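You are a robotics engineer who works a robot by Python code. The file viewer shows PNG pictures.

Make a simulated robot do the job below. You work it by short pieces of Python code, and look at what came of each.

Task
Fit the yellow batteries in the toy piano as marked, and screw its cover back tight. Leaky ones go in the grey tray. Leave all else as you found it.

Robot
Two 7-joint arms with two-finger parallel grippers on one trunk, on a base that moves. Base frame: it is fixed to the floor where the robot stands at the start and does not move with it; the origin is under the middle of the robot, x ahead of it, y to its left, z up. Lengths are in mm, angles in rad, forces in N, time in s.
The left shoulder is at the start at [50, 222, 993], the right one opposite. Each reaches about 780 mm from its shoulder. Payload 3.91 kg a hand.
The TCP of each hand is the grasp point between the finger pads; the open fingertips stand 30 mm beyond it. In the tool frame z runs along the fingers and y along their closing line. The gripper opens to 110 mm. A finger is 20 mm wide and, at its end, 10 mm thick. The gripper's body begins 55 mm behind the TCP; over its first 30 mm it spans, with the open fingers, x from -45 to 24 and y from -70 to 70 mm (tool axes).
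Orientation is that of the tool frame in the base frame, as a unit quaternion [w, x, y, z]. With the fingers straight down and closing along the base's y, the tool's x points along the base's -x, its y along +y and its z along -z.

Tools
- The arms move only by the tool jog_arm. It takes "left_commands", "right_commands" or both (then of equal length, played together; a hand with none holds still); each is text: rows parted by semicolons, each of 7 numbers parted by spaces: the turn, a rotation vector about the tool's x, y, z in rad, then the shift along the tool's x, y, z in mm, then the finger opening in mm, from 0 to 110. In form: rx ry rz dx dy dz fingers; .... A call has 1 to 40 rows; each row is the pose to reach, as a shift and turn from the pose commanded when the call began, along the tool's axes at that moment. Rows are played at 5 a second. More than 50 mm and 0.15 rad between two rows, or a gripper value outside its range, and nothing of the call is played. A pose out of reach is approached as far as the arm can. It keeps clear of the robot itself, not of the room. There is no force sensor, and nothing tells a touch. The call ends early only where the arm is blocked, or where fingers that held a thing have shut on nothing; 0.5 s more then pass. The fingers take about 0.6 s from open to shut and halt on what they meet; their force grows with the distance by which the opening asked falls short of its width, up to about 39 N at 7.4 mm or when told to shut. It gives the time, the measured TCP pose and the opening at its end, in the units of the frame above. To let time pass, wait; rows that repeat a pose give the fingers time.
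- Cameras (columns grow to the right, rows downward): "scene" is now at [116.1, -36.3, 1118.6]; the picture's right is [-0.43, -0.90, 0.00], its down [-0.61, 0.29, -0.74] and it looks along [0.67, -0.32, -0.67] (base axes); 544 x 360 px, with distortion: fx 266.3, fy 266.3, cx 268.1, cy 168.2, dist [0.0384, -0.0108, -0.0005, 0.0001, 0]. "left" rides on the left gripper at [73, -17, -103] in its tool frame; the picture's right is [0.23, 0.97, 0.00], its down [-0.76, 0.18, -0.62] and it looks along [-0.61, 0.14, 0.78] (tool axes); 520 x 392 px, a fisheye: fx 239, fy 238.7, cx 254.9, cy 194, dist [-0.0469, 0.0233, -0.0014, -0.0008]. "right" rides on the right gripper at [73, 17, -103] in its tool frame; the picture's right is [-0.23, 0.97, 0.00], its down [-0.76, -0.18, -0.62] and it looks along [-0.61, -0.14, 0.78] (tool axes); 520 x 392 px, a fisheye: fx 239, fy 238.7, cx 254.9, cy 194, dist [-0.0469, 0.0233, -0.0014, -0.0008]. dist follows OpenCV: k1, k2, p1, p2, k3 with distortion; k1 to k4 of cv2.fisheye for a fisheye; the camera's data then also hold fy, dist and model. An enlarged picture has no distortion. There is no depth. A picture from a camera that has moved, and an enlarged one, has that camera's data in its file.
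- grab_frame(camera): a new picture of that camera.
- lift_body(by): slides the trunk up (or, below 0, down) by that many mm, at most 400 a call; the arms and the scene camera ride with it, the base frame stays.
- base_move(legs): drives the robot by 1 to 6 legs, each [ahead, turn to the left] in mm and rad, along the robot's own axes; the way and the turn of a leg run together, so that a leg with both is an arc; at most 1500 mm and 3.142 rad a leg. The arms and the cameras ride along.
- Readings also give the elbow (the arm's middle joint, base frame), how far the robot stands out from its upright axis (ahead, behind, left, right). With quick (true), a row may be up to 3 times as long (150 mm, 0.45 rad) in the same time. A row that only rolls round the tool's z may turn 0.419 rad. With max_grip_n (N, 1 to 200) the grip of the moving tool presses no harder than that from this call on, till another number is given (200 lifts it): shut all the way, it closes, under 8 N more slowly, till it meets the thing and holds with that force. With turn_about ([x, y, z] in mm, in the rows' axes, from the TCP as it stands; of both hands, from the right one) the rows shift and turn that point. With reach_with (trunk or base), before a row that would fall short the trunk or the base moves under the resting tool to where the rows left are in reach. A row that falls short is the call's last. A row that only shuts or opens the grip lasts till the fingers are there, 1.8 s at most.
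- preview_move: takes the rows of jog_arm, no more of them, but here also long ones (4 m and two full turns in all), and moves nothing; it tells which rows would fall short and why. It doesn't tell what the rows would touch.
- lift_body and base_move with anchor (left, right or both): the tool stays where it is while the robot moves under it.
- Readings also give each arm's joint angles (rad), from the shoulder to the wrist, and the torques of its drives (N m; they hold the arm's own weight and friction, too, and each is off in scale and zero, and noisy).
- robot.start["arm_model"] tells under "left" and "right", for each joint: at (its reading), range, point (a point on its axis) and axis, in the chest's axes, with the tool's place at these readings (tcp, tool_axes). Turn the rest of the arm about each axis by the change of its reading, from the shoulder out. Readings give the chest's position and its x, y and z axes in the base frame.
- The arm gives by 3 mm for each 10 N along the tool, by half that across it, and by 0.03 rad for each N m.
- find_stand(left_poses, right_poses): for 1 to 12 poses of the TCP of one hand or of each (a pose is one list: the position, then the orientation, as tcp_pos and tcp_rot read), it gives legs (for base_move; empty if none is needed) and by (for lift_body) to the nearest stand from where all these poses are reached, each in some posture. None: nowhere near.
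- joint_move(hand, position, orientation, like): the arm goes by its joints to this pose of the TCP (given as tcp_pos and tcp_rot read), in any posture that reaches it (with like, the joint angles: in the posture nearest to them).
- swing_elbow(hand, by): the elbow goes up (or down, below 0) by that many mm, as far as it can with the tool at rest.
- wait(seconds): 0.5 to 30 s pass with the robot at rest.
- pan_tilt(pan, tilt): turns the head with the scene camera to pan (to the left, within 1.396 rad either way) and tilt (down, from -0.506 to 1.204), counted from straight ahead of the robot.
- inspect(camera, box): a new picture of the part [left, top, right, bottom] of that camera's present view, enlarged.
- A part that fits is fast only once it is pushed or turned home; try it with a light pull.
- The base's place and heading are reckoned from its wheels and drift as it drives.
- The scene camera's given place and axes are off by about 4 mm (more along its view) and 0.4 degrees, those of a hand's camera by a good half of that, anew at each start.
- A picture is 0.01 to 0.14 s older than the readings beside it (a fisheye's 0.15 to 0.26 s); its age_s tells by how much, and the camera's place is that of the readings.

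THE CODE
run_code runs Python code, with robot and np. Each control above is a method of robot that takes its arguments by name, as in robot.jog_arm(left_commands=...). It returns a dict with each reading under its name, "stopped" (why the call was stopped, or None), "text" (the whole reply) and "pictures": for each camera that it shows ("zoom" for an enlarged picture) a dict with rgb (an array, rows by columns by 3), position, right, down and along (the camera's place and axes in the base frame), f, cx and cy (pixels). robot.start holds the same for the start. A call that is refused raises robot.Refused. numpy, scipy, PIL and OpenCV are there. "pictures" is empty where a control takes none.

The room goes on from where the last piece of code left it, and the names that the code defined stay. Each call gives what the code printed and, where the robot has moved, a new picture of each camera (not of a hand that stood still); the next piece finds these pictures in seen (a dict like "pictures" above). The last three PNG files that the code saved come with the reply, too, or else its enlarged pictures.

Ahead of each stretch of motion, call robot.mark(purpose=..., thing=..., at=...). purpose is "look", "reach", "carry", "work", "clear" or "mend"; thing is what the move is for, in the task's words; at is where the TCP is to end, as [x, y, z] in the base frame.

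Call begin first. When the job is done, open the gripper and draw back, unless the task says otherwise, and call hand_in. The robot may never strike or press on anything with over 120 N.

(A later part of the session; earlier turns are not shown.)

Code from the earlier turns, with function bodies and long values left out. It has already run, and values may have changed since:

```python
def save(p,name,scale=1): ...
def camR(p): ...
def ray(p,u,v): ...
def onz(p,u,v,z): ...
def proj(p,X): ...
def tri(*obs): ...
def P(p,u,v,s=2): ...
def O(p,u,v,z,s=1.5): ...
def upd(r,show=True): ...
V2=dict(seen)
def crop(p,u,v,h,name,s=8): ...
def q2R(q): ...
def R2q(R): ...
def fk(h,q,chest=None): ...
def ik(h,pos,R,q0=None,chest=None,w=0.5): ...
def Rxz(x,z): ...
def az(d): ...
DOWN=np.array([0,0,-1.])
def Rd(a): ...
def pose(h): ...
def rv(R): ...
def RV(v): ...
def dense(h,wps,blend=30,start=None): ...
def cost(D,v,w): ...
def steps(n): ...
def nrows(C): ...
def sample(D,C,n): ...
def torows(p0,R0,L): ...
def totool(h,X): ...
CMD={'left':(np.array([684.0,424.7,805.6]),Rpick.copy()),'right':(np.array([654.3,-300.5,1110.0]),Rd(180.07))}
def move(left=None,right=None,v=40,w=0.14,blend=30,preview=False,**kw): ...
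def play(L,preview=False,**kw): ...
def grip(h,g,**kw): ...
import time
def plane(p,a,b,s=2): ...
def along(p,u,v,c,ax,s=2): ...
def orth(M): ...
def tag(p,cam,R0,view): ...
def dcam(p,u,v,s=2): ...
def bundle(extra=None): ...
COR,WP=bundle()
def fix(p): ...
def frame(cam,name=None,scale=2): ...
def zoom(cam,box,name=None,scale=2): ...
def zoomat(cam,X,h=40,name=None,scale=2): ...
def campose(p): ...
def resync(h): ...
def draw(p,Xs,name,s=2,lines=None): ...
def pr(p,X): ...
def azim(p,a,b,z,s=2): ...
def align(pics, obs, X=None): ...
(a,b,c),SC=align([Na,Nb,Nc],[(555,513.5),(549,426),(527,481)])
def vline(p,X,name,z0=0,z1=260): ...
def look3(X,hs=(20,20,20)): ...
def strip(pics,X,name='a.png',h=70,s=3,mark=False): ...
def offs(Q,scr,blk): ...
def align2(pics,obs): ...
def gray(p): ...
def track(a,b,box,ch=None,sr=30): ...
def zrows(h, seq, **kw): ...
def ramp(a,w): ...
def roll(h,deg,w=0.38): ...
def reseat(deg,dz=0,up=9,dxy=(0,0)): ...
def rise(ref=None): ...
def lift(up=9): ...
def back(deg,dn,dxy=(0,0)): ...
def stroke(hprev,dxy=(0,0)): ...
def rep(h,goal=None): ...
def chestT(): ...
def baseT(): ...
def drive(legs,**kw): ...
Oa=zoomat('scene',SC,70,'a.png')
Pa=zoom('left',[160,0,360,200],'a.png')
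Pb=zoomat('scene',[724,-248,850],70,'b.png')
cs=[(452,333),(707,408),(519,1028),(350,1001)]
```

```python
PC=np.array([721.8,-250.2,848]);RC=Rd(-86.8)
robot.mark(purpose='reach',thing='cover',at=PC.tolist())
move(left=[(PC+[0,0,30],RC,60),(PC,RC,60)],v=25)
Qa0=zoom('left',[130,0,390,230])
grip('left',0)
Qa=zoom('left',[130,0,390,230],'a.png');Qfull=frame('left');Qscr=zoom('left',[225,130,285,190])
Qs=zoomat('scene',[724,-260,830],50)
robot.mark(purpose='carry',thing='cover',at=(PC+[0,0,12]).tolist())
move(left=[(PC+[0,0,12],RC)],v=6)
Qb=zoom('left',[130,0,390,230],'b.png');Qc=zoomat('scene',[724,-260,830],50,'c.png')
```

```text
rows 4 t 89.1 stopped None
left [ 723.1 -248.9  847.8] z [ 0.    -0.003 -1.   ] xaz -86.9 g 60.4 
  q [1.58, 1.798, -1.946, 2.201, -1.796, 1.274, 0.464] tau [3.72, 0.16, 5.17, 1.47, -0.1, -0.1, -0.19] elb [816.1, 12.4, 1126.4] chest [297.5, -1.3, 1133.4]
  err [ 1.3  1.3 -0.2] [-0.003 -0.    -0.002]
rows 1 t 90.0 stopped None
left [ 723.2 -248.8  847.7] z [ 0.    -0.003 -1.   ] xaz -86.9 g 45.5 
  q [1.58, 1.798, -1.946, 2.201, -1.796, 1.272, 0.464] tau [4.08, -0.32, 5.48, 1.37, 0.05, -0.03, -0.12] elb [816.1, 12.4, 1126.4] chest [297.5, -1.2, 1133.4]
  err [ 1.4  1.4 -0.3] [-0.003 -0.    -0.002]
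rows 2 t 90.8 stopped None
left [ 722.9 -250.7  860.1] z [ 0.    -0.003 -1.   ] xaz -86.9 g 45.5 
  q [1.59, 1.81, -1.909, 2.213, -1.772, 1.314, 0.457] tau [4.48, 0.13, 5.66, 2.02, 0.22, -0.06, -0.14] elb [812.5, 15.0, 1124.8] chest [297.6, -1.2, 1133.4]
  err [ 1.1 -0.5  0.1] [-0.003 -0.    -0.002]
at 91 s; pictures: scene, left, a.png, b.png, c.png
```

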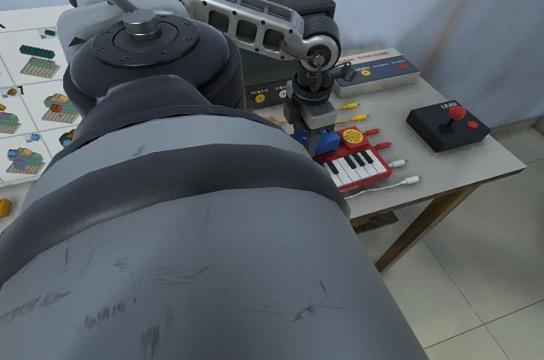

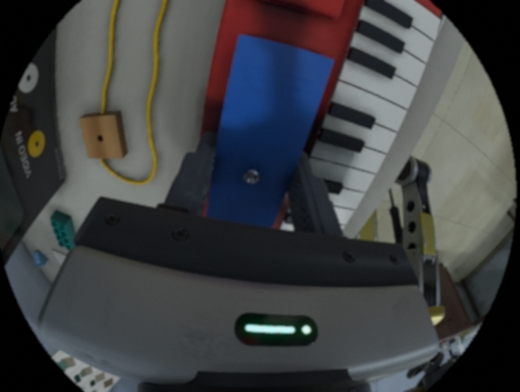

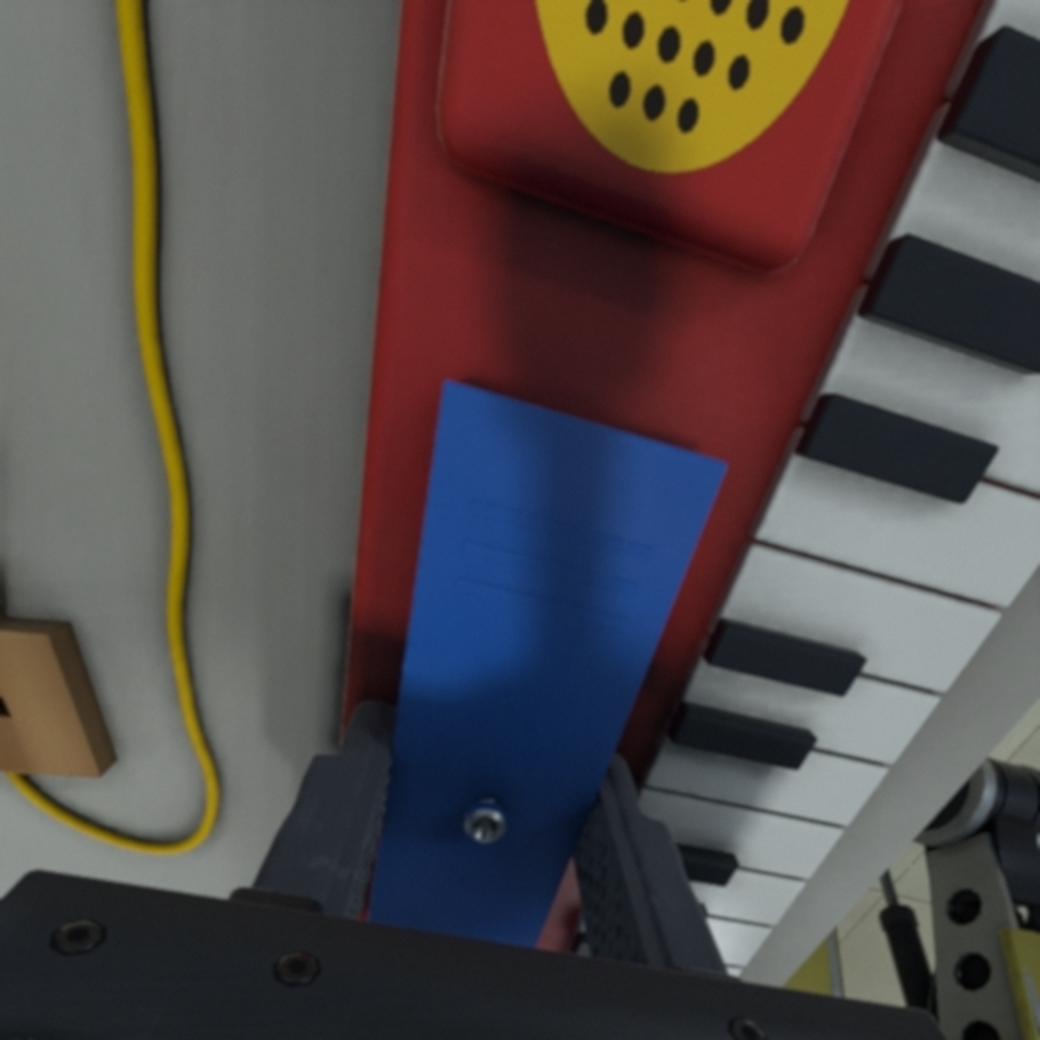

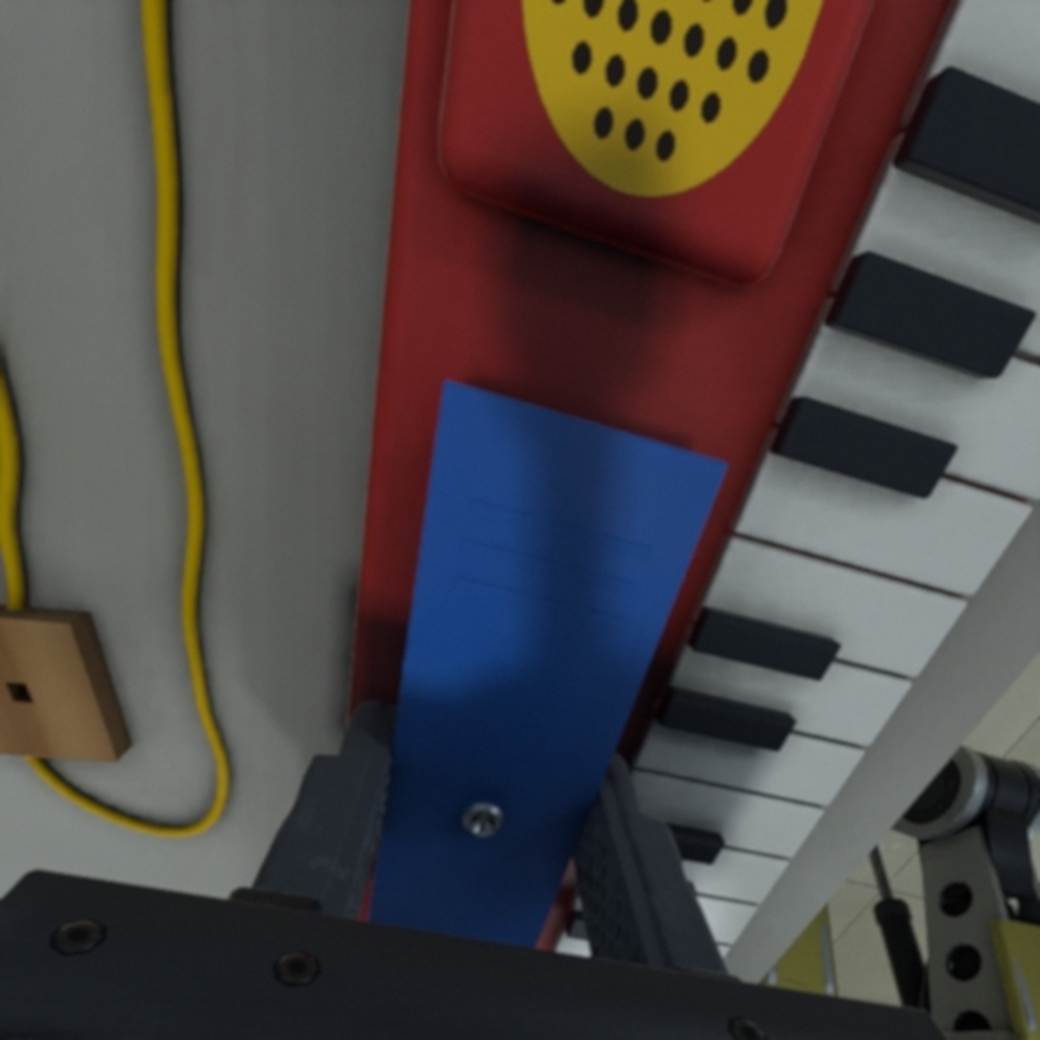

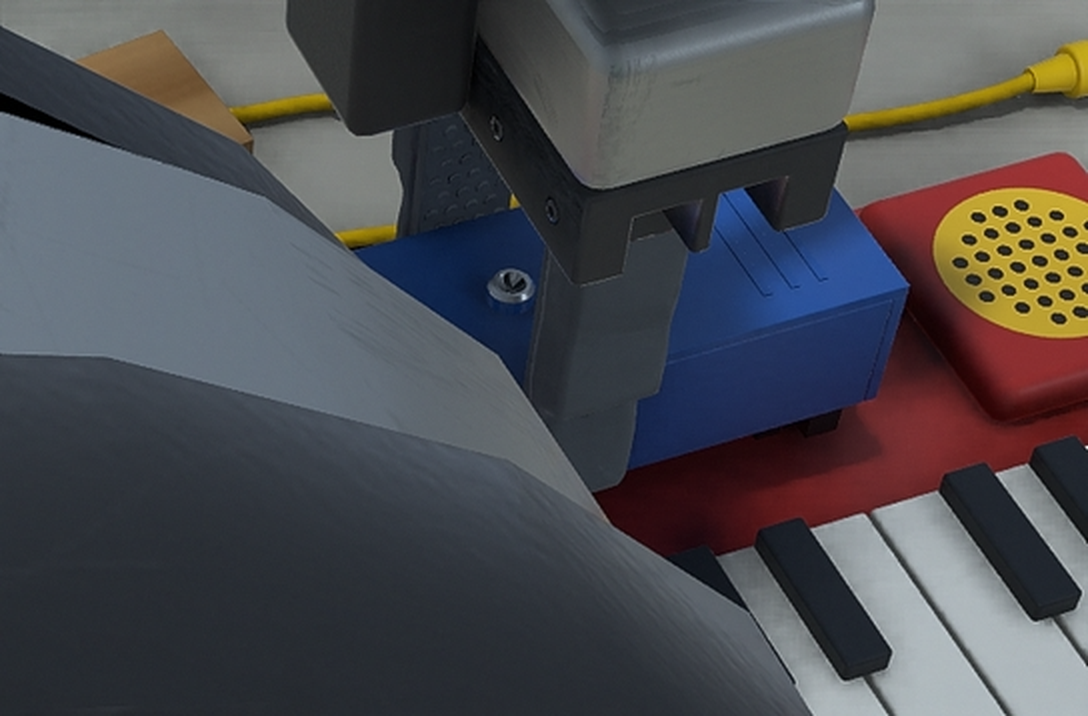

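```python
print('cable loop',O(Pa,125,868,782,2),'teal',onz(frame('left'),62,228,790))
tag(V2['scene'],'scene',camR(V2['scene']),'Vs');fix(V2['scene'])
def rect(c,hx,hy,z): return [[c[0]+a*hx,c[1]+b*hy,z] for a,b in[(1,1),(1,-1),(-1,-1),(-1,1),(1,1)]]
draw(V2['scene'],[],'a.png',2.5,lines=[rect((797,-35),23,72,780)])
PARK=np.array([800,-30,817.6])
wl=[(PC+[0,0,62],RC),([800,-30,890],RC),(PARK+[0,0,8],RC)]
r=move(left=wl,preview=True,v=28,blend=22)
```

```text
cable loop [ 819.218 -163.618  782.   ] teal [958.792 -47.421 790.   ]
14 rows; every row is in reach
at 91 s; pictures: scene, a.png
```

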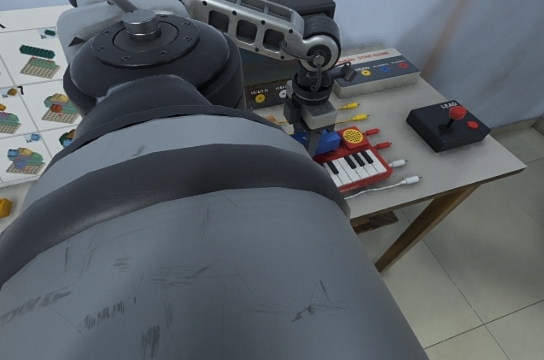

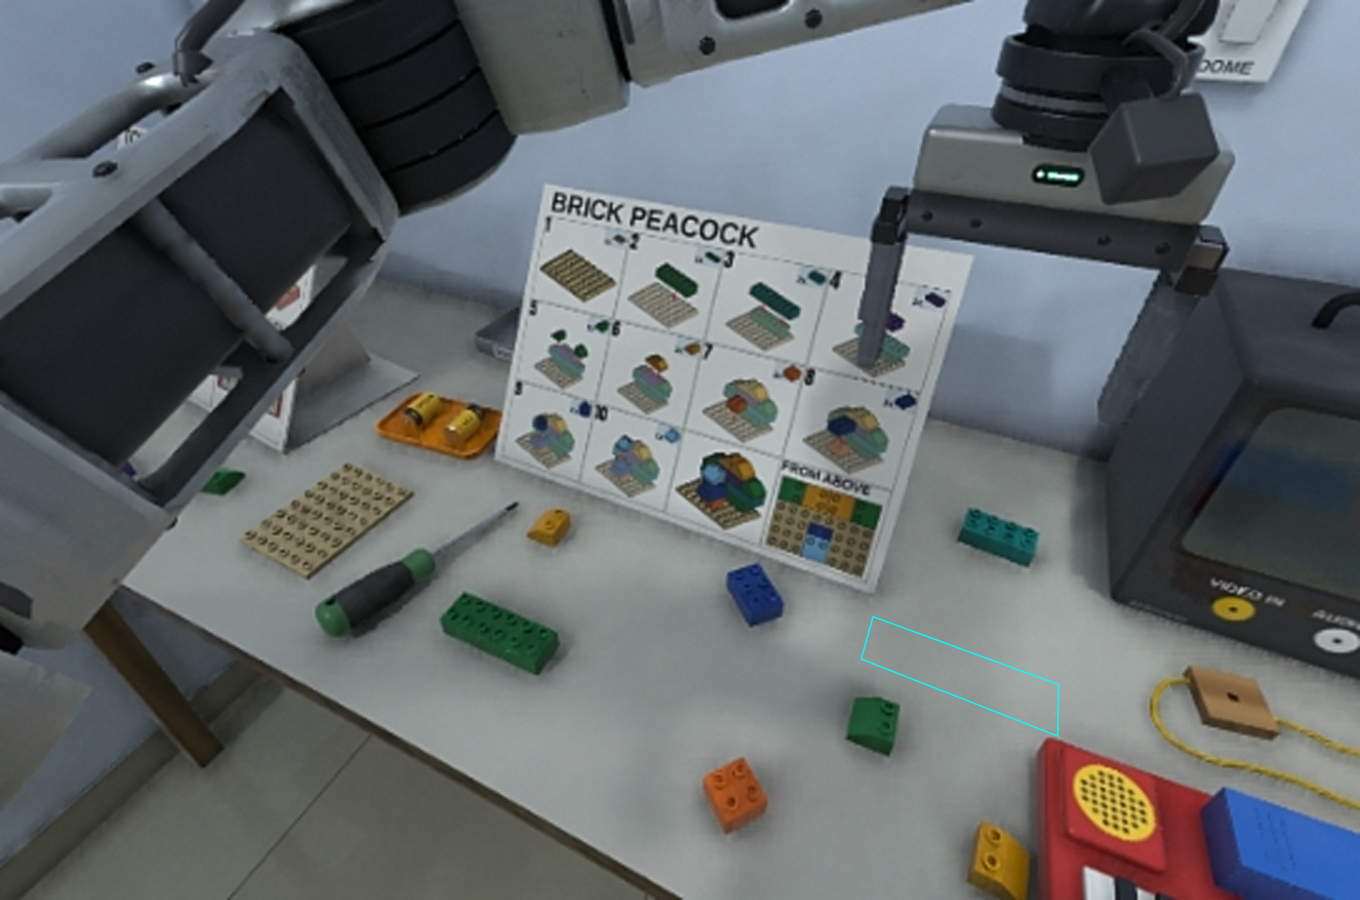

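```python
PARK=np.array([800,-42,817.8])
robot.mark(purpose='carry',thing='cover',at=PARK.tolist())
move(left=[(PC+[0,0,64],RC),([800,-42,892],RC),(PARK+[0,0,7],RC)],v=28,blend=22)
move(left=[(PARK,RC)],v=4)
Ra=zoom('left',[130,0,390,230],'a.png');Rb=zoomat('scene',[724,-275,825],40,'b.png')
```

```text
rows 14 t 94.2 stopped None
left [800.3 -41.2 824.6] z [ 0.001 -0.001 -1.   ] xaz -86.9 g 45.5 
  q [1.072, 2.396, -1.965, 2.194, -1.698, 0.763, -0.197] tau [-1.5, 5.04, 3.92, 1.12, -0.02, -0.1, -0.16] elb [732.9, 145.6, 1223.3] chest [297.9, -1.3, 1131.3]
  err [ 0.3  0.8 -0.2] [-0.001 -0.001 -0.002]
rows 2 t 94.9 stopped None
left [801.2 -41.9 819.7] z [ 0.    -0.003 -1.   ] xaz -86.8 g 45.5 
  q [1.077, 2.384, -1.983, 2.185, -1.707, 0.75, -0.19] tau [-2.64, 3.27, 3.43, 0.24, -0.02, 0.13, -0.04] elb [734.9, 144.2, 1221.9] chest [297.5, -1.2, 1131.4]
  err [1.2 0.1 1.9] [-0.003 -0.    -0.001]
at 95 s; pictures: scene, left, a.png, b.png
```

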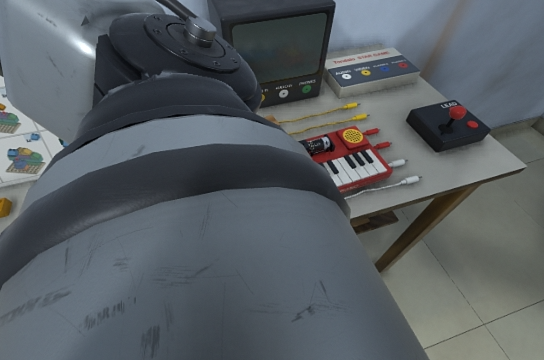

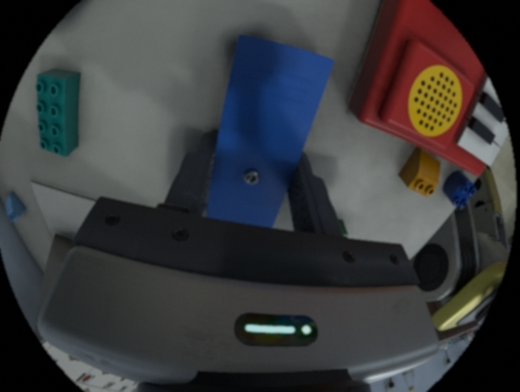

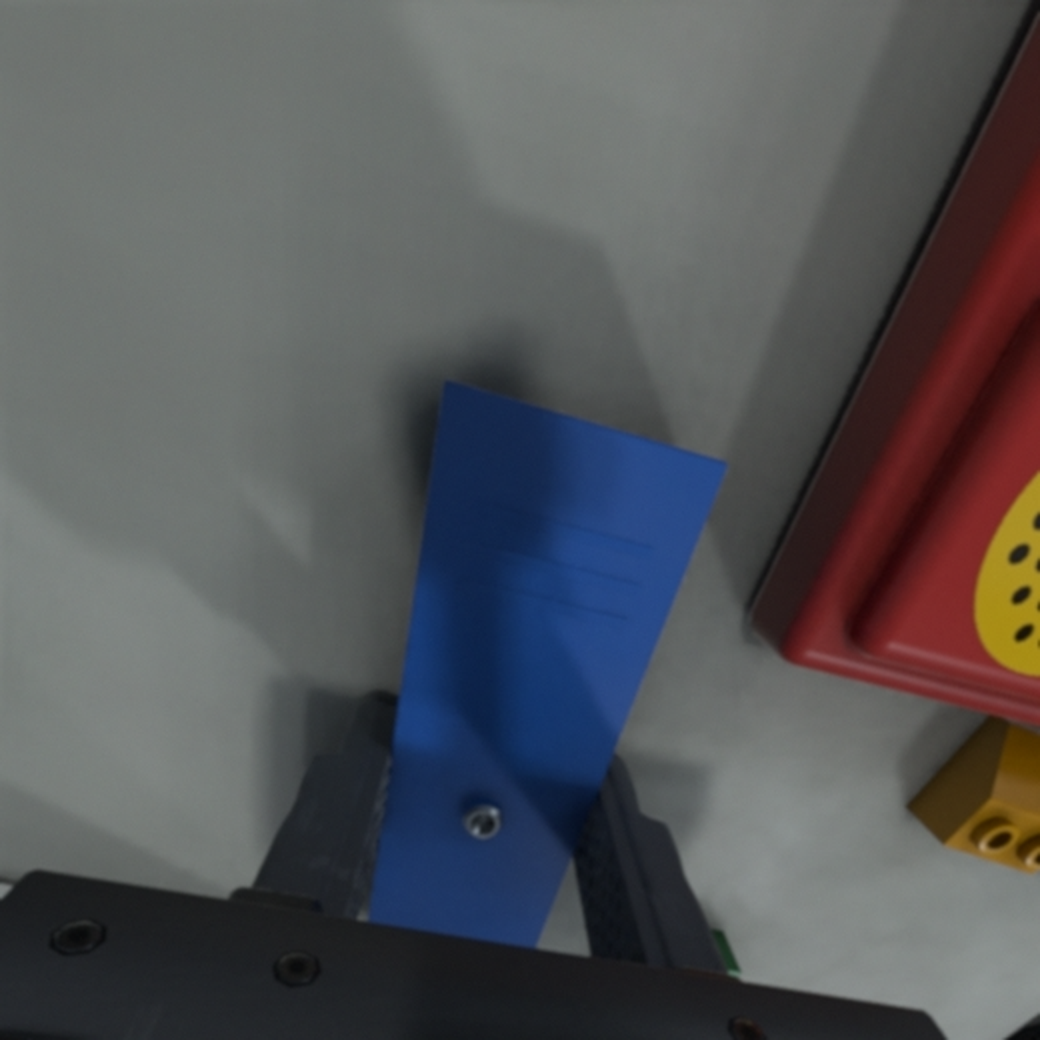

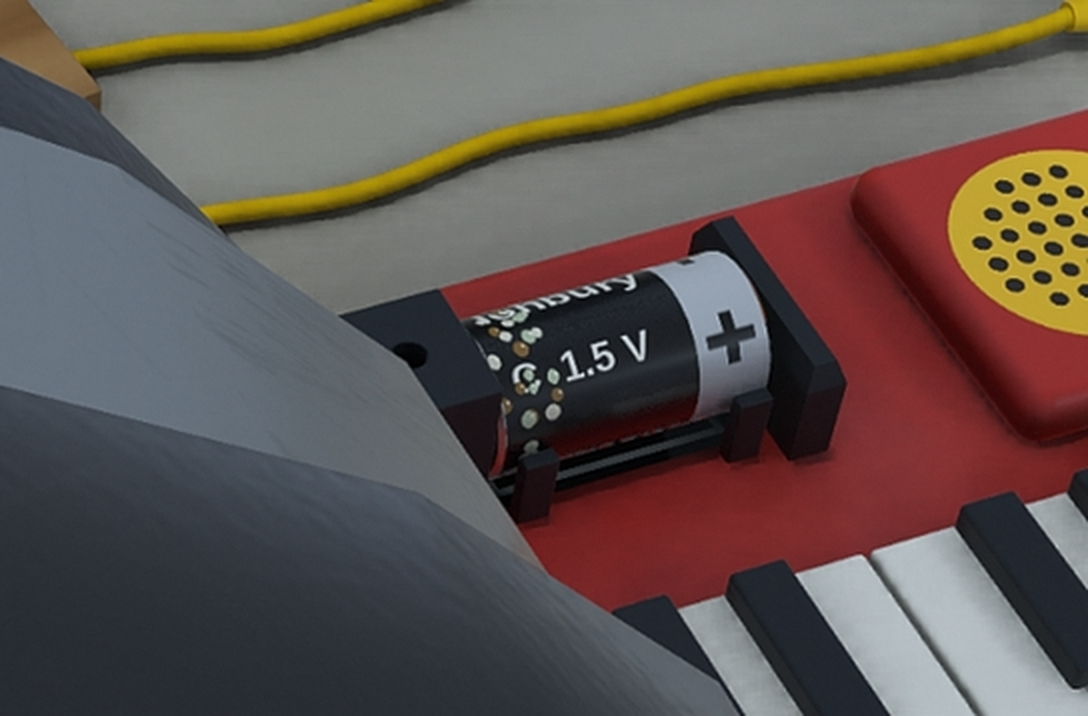

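```python
robot.mark(purpose='clear',thing='cover',at=(PARK+[0,0,70]).tolist())
grip('left',60)
robot.mark(purpose='reach',thing='leaky battery',at=[724,-283,843])
move(left=[(PARK+[0,0,75],RC,60),([723.7,-283,900],RC,46)],v=35,blend=28)
Sa=zoom('left',[180,60,330,210],'a.png');Sb=zoom('left',[220,95,290,165],'b.png');Sc=zoomat('scene',[724,-275,825],40,'c.png')
```

```text
rows 1 t 95.3 stopped None
left [800.  -42.6 816.5] z [ 0.    -0.003 -1.   ] xaz -86.8 g 60.1 
  q [1.079, 2.379, -1.988, 2.183, -1.712, 0.745, -0.185] tau [-1.85, 4.45, 3.49, 0.73, -0.05, -0.16, -0.08] elb [735.9, 142.9, 1219.7] chest [298.1, -1.3, 1131.2]
  err [ 0.  -0.6 -1.3] [-0.003 -0.    -0.001]
rows 11 t 97.8 stopped None
left [ 724.2 -282.6  900.4] z [ 0.    -0.003 -1.   ] xaz -86.8 g 46.3 
  q [0.93, 1.737, -1.148, 2.147, -1.604, 1.339, 0.466] tau [5.82, 6.15, 6.01, 0.37, -0.04, -0.12, -0.15] elb [817.9, -16.7, 1157.7] chest [298.5, -0.9, 1132.1]
  err [0.5 0.4 0.4] [-0.003 -0.    -0.001]
at 98 s; pictures: scene, left, a.png, b.png, c.png
```

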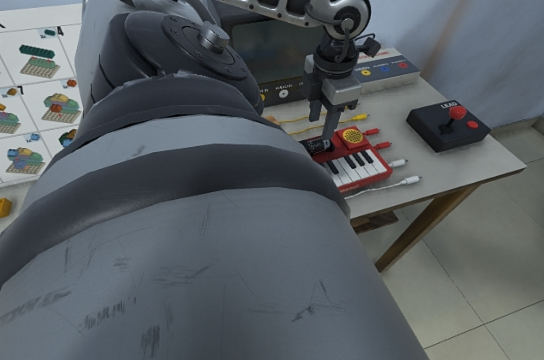

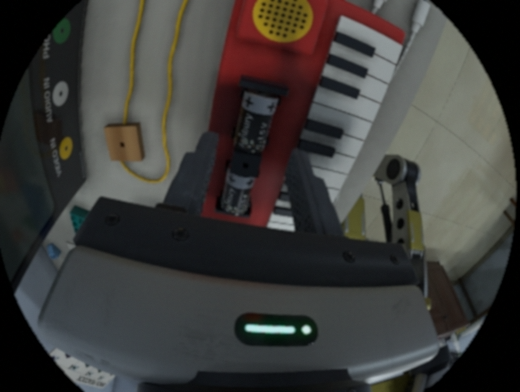

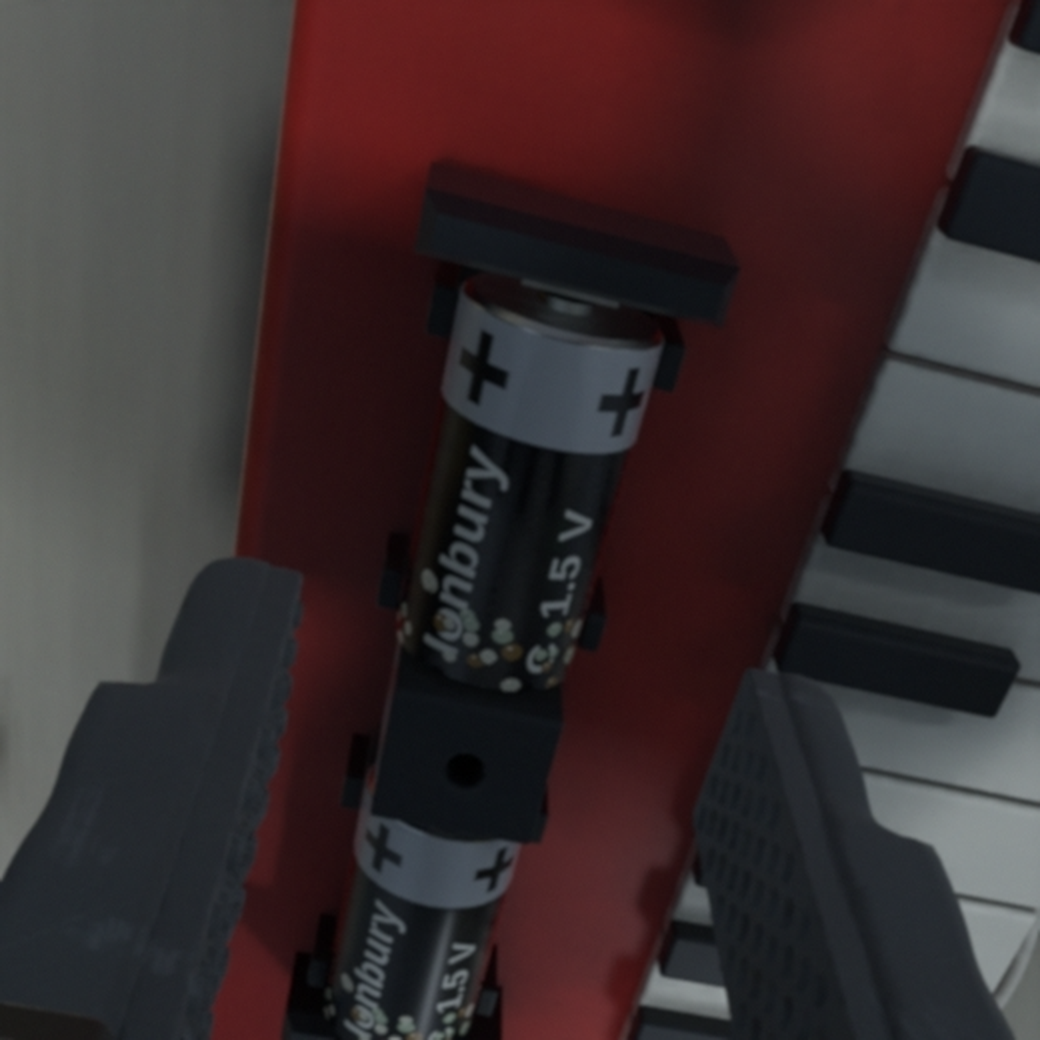

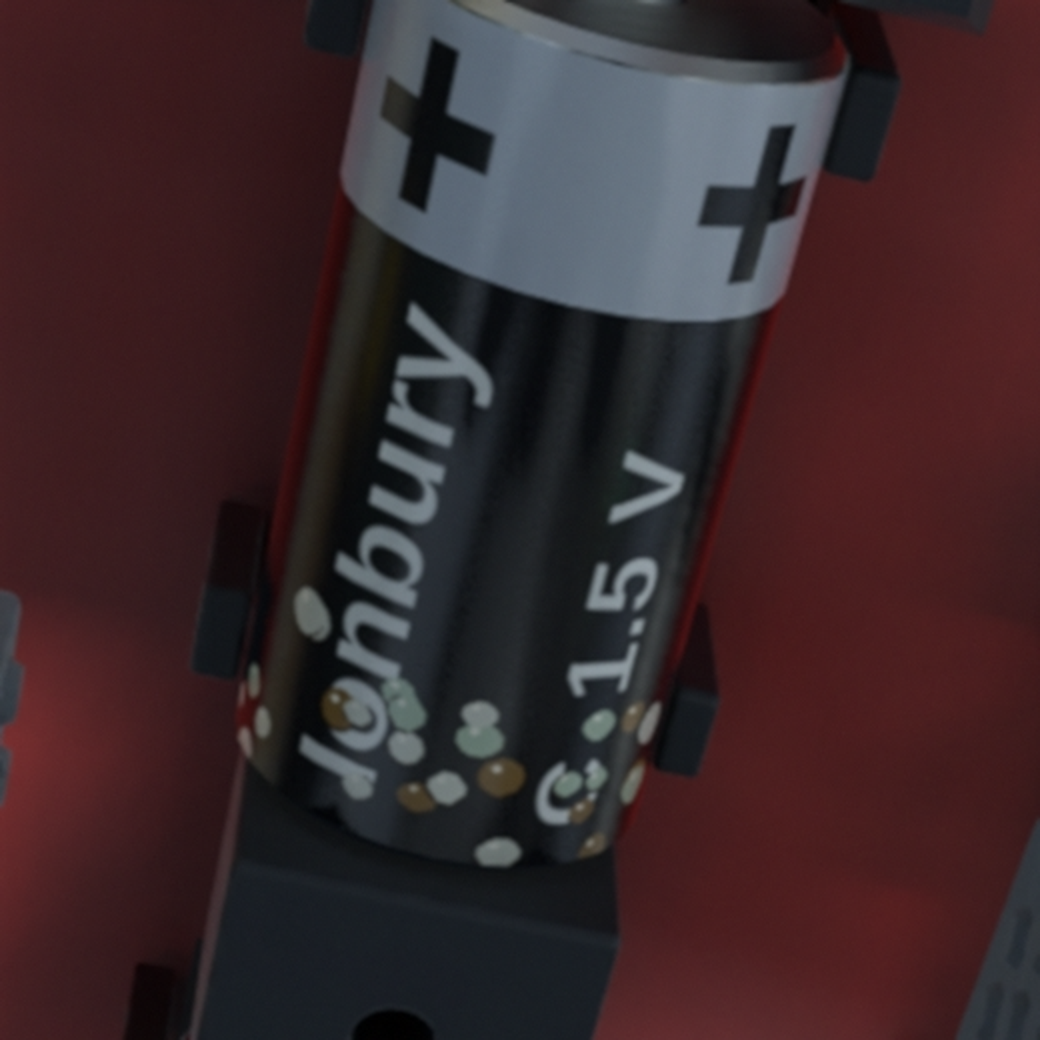

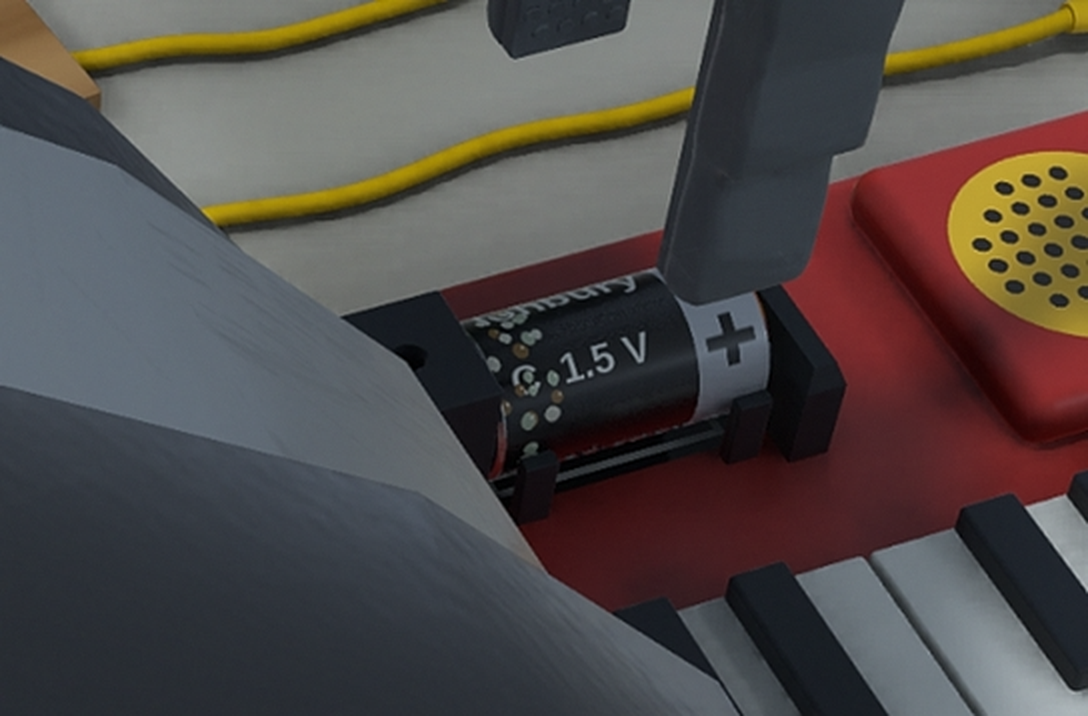

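```python
BORE,e=tri(P(Sa,465,770),P(Rb,409,356));print('bore',BORE,e)
U=az(-86.7);V=az(3.3)
def pc(X): d=X-BORE;return np.array([d@U,d@V,X[2]])
for nm,a,b in [('clip1 front top outer+',(Sb,899,78),(Rb,772,397)),('clip1 outer-',(Sb,873,182),(Rb,739,404)),('clip2 outer+',(Sb,719,694),(Rb,559,455)),('clip2 outer-',(Sb,697,777),(Rb,526,463)),
   ('post corner',(Sb,619,940),(Rb,502,391)),('post corner back',(Sb,231,857),(Rb,440,289)),('wall top front +',(Sa,733,284),(Rb,836,361)),('wall top front -',(Sa,720,322),(Rb,809,368)),('wall top back -',(Sa,424,254),(Rb,709,221)),('plus',(Sb,757,207),(Rb,731,336)),('plus',(Sa,625,403),(Rb,731,336)),('blob',(Sb,502,777),(Rb,521,350))]:
    X,e=tri(P(*a),P(*b));print(nm,pc(X),e)
print('wall foot',pc(O(Rb,790,461,809.5,2)),pc(O(Rb,828,452,809.5,2)),'clip foot',pc(O(Rb,728,464,809.5,2)),pc(O(Rb,548,518,809.5,2)),'rail foot',pc(O(Rb,640,471,809.5,2)))
def ring(c,a,r,n=40):
    a=np.array(a)/np.linalg.norm(a);e1=np.cross(a,[0,0,1.]) if abs(a[2])<.9 else np.array([1.,0,0]);e1/=np.linalg.norm(e1);e2=np.cross(a,e1)
    return [c+r*(np.cos(t)*e1+np.sin(t)*e2) for t in np.linspace(0,2*np.pi,n)]
def W_(u,v,z): return np.array([*(BORE+U*u+V*v)[:2],z])
Ls=[ring(W_(u,0,824),U,13.1) for u in(12,60.5)]
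draw(Sa,[],'a.png',lines=Ls);draw(Rb,[],'b.png',lines=Ls)
print(campose(Sa)[0]-CMD['left'][0])
```

```text
bore [ 721.563 -249.153  835.795] [1.98, 1.98]
clip1 front top outer+ [ 58.706 -16.03  821.239] [2.26, 2.26]
clip1 outer- [ 52.914 -16.042 821.598] [2.49, 2.49]
clip2 outer+ [ 20.803 -15.881 821.367] [2.36, 2.36]
clip2 outer- [ 15.03  -15.912 821.635] [2.44, 2.44]
post corner [ 10.51  -11.78  835.834] [2.09, 2.09]
post corner back [ 10.891  12.051 835.46 ] [1.78, 1.78]
wall top front + [ 68.239 -17.986 827.993] [2.69, 2.69]
wall top front - [ 63.659 -17.782 827.744] [2.8, 2.8]
wall top back - [ 63.788  18.102 827.331] [1.81, 1.81]
plus [ 53.027  -9.001 830.421] [2.05, 2.05]
plus [ 53.076  -9.116 830.462] [2.16, 2.16]
blob [ 18.437  -2.76  833.33 ] [1.97, 1.97]
wall foot [ 60.319 -19.01  809.5  ] [ 67.073 -19.417 809.5  ] clip foot [ 50.57  -16.093 809.5  ] [ 17.999 -16.397 809.5  ] rail foot [ 36.481 -12.493 809.5  ]
[-0.166  0.657  2.027]
at 98 s; pictures: a.png, b.png
```

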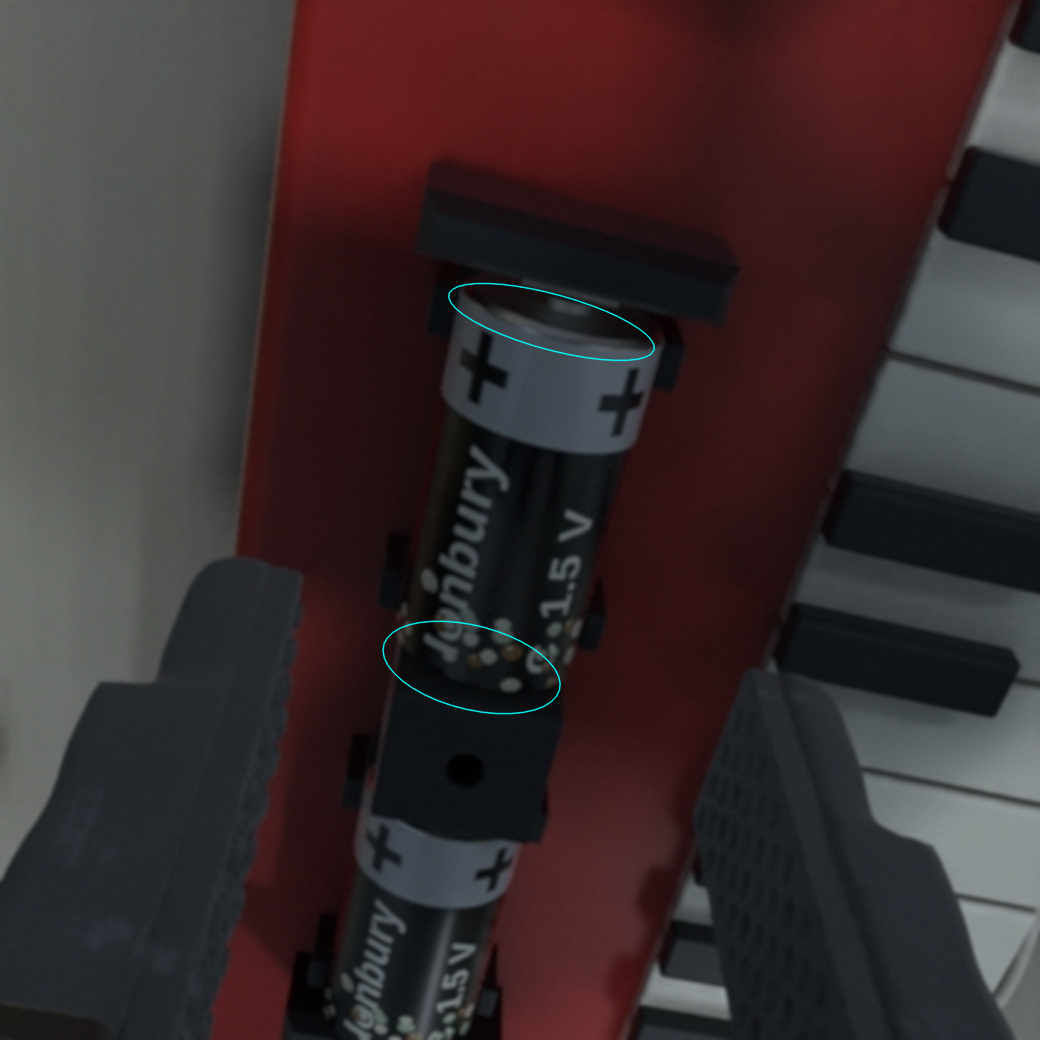

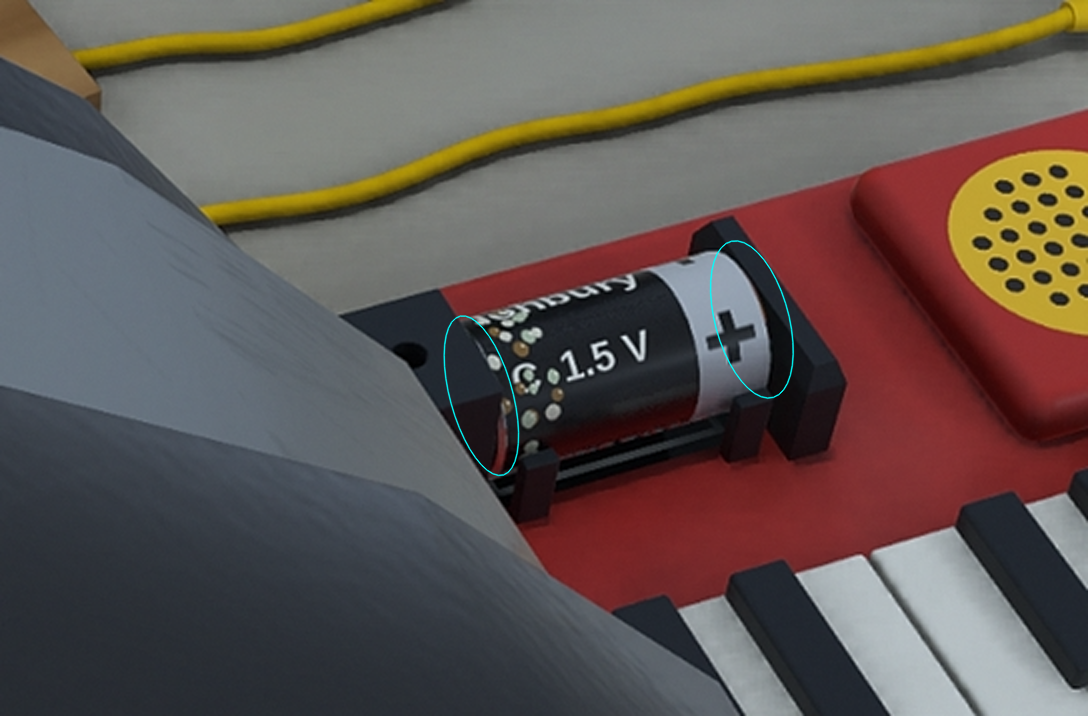

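```python
BORE=O(Sa,465,770,836,2);print(BORE)
cl=[O(Sb,873,182,821.5,2),O(Sb,719,694,821.5,2),O(Sb,307,46,821.5,2),O(Sb,205,587,821.5,2)];print([pc(c) for c in cl],np.mean(cl,0))
cc=np.mean(cl,0)
RB=Rd(-86.7)
PB=np.array([cc[0]-0.3,cc[1]-0.5,842.])
robot.mark(purpose='reach',thing='leaky battery',at=PB.tolist())
move(left=[(PB+[0,0,25],RB,40),(PB,RB,40)],v=20)
grip('left',0)
Ta=zoom('left',[170,70,350,230],'a.png');Ts=zoomat('scene',[724,-275,825],40)
robot.mark(purpose='work',thing='leaky battery',at=(PB+[0,0,7]).tolist())
move(left=[(PB+[0,0,7],RB)],v=3)
Tb=zoom('left',[170,70,350,230],'b.png');Tc=zoomat('scene',[724,-275,825],40,'c.png')
```

```text
[ 720.293 -250.932  836.   ]
[array([ 53.054, -16.353, 821.5  ]), array([ 20.961, -16.085, 821.5  ]), array([ 53.096,  16.146, 821.5  ]), array([ 20.8  ,  16.415, 821.5  ])] [ 722.453 -287.846  821.5  ]
rows 5 t 99.2 stopped None
left [ 721.1 -288.9  841.9] z [ 0.    -0.003 -1.   ] xaz -86.8 g 39.7 
  q [0.833, 1.651, -1.237, 2.082, -1.728, 1.192, 0.501] tau [5.5, 6.71, 5.63, 1.22, 0.05, -0.08, -0.17] elb [820.5, -38.2, 1141.2] chest [298.5, -0.8, 1132.1]
  err [-1.053 -0.554 -0.1  ] [-0.003 -0.    -0.002]
rows 1 t 100.2 stopped None
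left [ 723.5 -288.1  841.2] z [ 0.003 -0.003 -1.   ] xaz -86.8 g 24.2 
  q [0.833, 1.651, -1.237, 2.08, -1.73, 1.192, 0.501] tau [5.6, 5.15, 4.95, 2.5, 0.46, -0.24, -0.15] elb [819.2, -36.2, 1139.1] chest [298.8, -0.8, 1132.1]
  err [ 1.347  0.246 -0.8  ] [-0.003 -0.003 -0.001]
rows 4 t 101.4 stopped None
left [ 722.5 -287.8  847.3] z [ 0.    -0.003 -1.   ] xaz -86.9 g 24.2 
  q [0.84, 1.66, -1.227, 2.091, -1.716, 1.204, 0.497] tau [7.35, 7.53, 7.55, 0.82, 0.0, 0.06, -0.14] elb [818.5, -39.2, 1143.3] chest [298.8, -1.0, 1132.1]
  err [ 0.347  0.546 -1.7  ] [-0.003 -0.    -0.004]
at 101 s; pictures: scene, left, a.png, b.png, c.png
```

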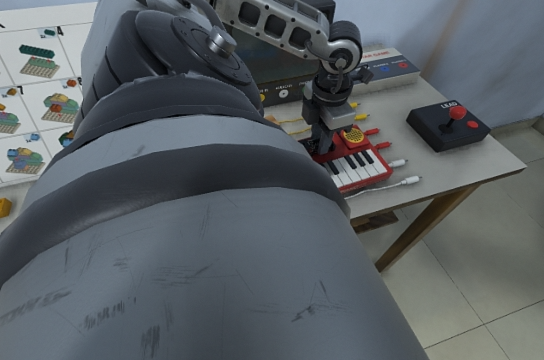

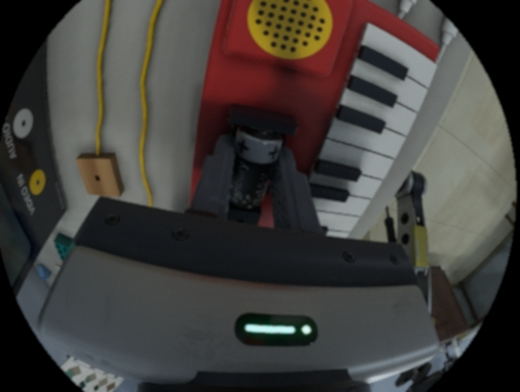

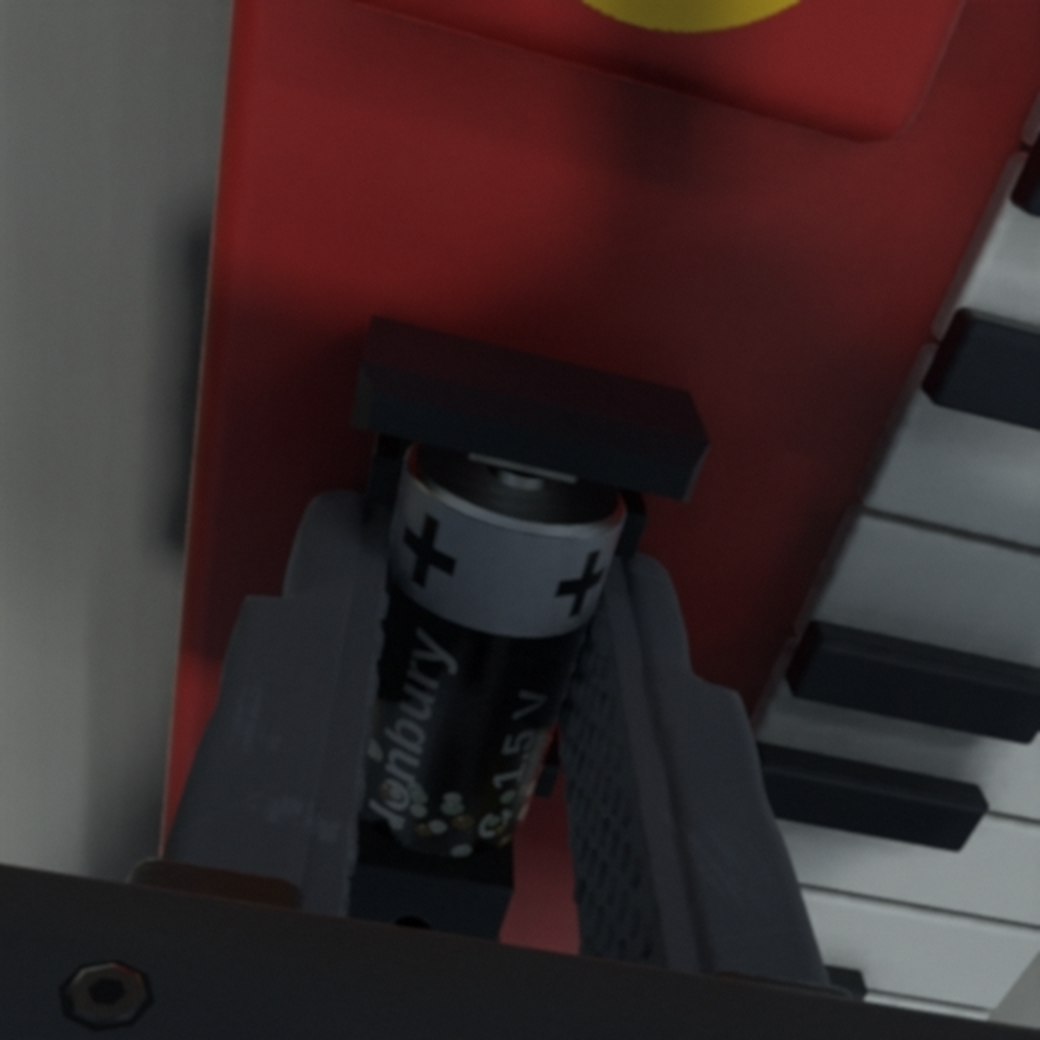

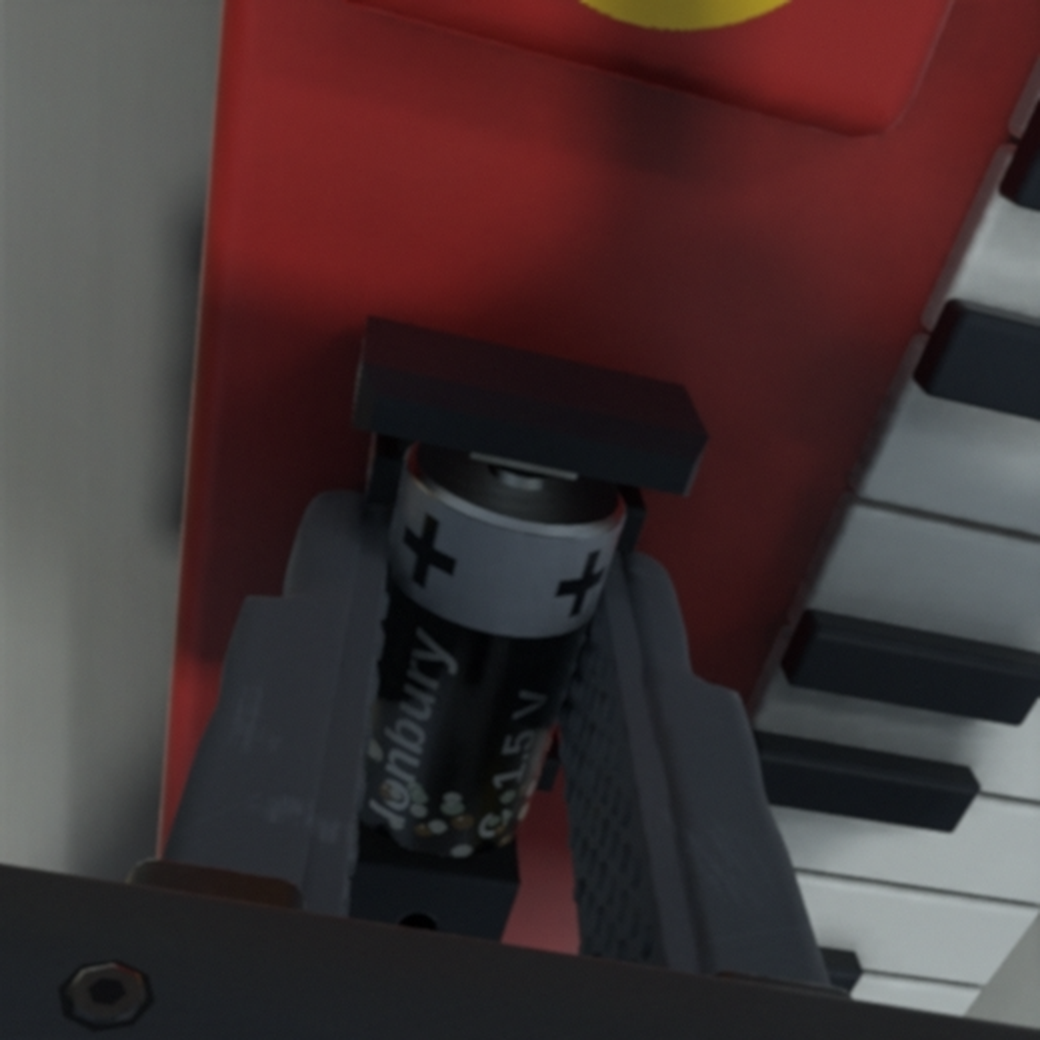

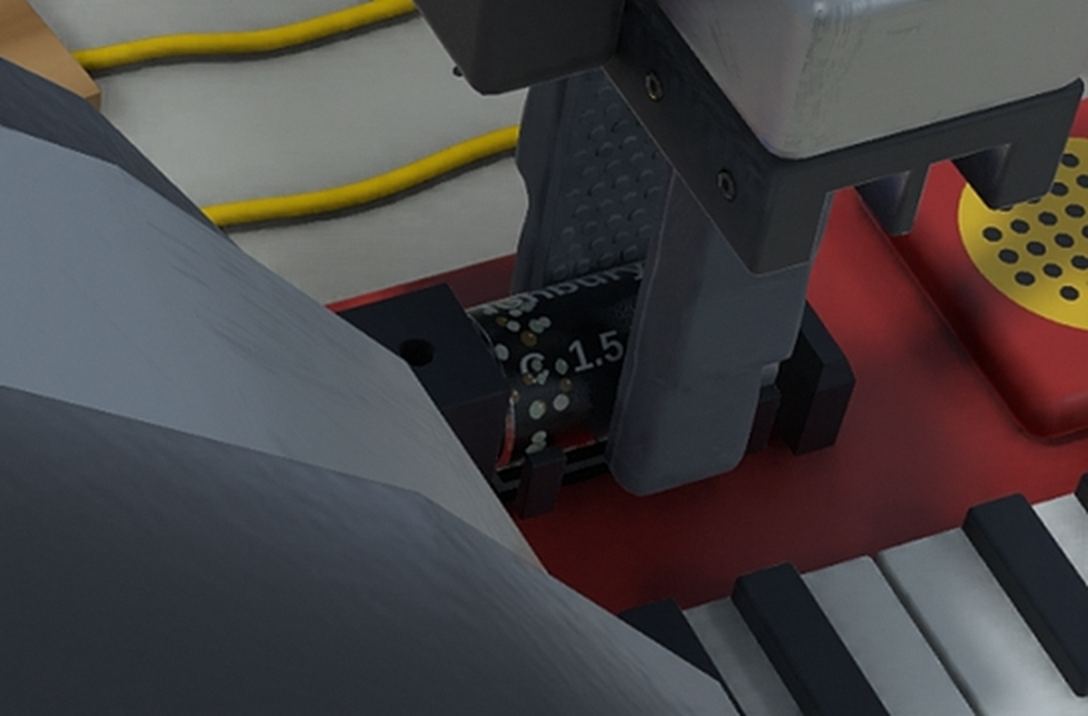

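```python
time.sleep(1)
Td=zoomat('scene',[724,-275,825],40,'b.png');save(Ts,'a.png',2)
for nm,bx in dict(cable=(20,15,70,55),bore=(195,165,220,190),blob=(255,185,290,220),finger=(295,220,340,260),key=(355,270,420,310),spk=(480,85,530,160)).items():
    print(nm,track(Ts,Tc,bx,sr=12),track(Ts,Td,bx,sr=12),track(Rb,Td,bx,sr=12))
print((proj(Td,[722,-288,831])-proj(Td,[722,-288,830])),(proj(Td,[723,-288,830])-proj(Td,[722,-288,830])),(proj(Td,[722,-287,830])-proj(Td,[722,-288,830])),Ts['cx'],Tc['cx'],Td['cx'],Rb['cx'],Ts['cy'],Td['cy'],Rb['cy'])
Te=zoomat('scene',[690,-390,795],45,'c.png')
print(campose(Ta)[0],campose(Tb)[0],campose(frame('left'))[0])
```

```text
cable (array([-0.332, -0.243]), 0.9959965348243713) (array([-0.326, -0.242]), 0.9959744215011597) (array([0.283, 0.182]), 0.9719470739364624)
bore (array([-0.17, -0.32]), 0.9844533205032349) (array([-0.164, -0.32 ]), 0.9844388365745544) (array([ 0.455, -0.064]), 0.9564059972763062)
blob (array([ 1.297, -9.094]), 0.9782921671867371) (array([ 1.299, -9.092]), 0.9778904318809509) (array([ 4.036, -4.8  ]), 0.8615173697471619)
finger (array([ 1.625, -8.289]), 0.9869402647018433) (array([ 1.646, -8.295]), 0.9868672490119934) (array([-25.457,   5.223]), 0.2565736174583435)
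key (array([ 0.584, -2.941]), 0.9946301579475403) (array([ 0.591, -2.94 ]), 0.9947190284729004) (array([2.188, 0.955]), 0.9689294695854187)
spk (array([ 2.373, -8.285]), 0.8607785105705261) (array([ 2.37 , -8.288]), 0.8606677651405334) (array([ 5.045, -4.027]), 0.5633218884468079)
[[ 0.484 -2.191]] [[-1.287 -2.171]] [[-2.89   0.666]] -31.2 -31.2 -31.2 -31.2 339.3 339.3 339.3
[ 723.648 -288.874  842.844] [ 722.478 -288.147  848.817] [ 722.478 -288.147  848.817]
at 101 s; pictures: b.png, a.png, c.png
```

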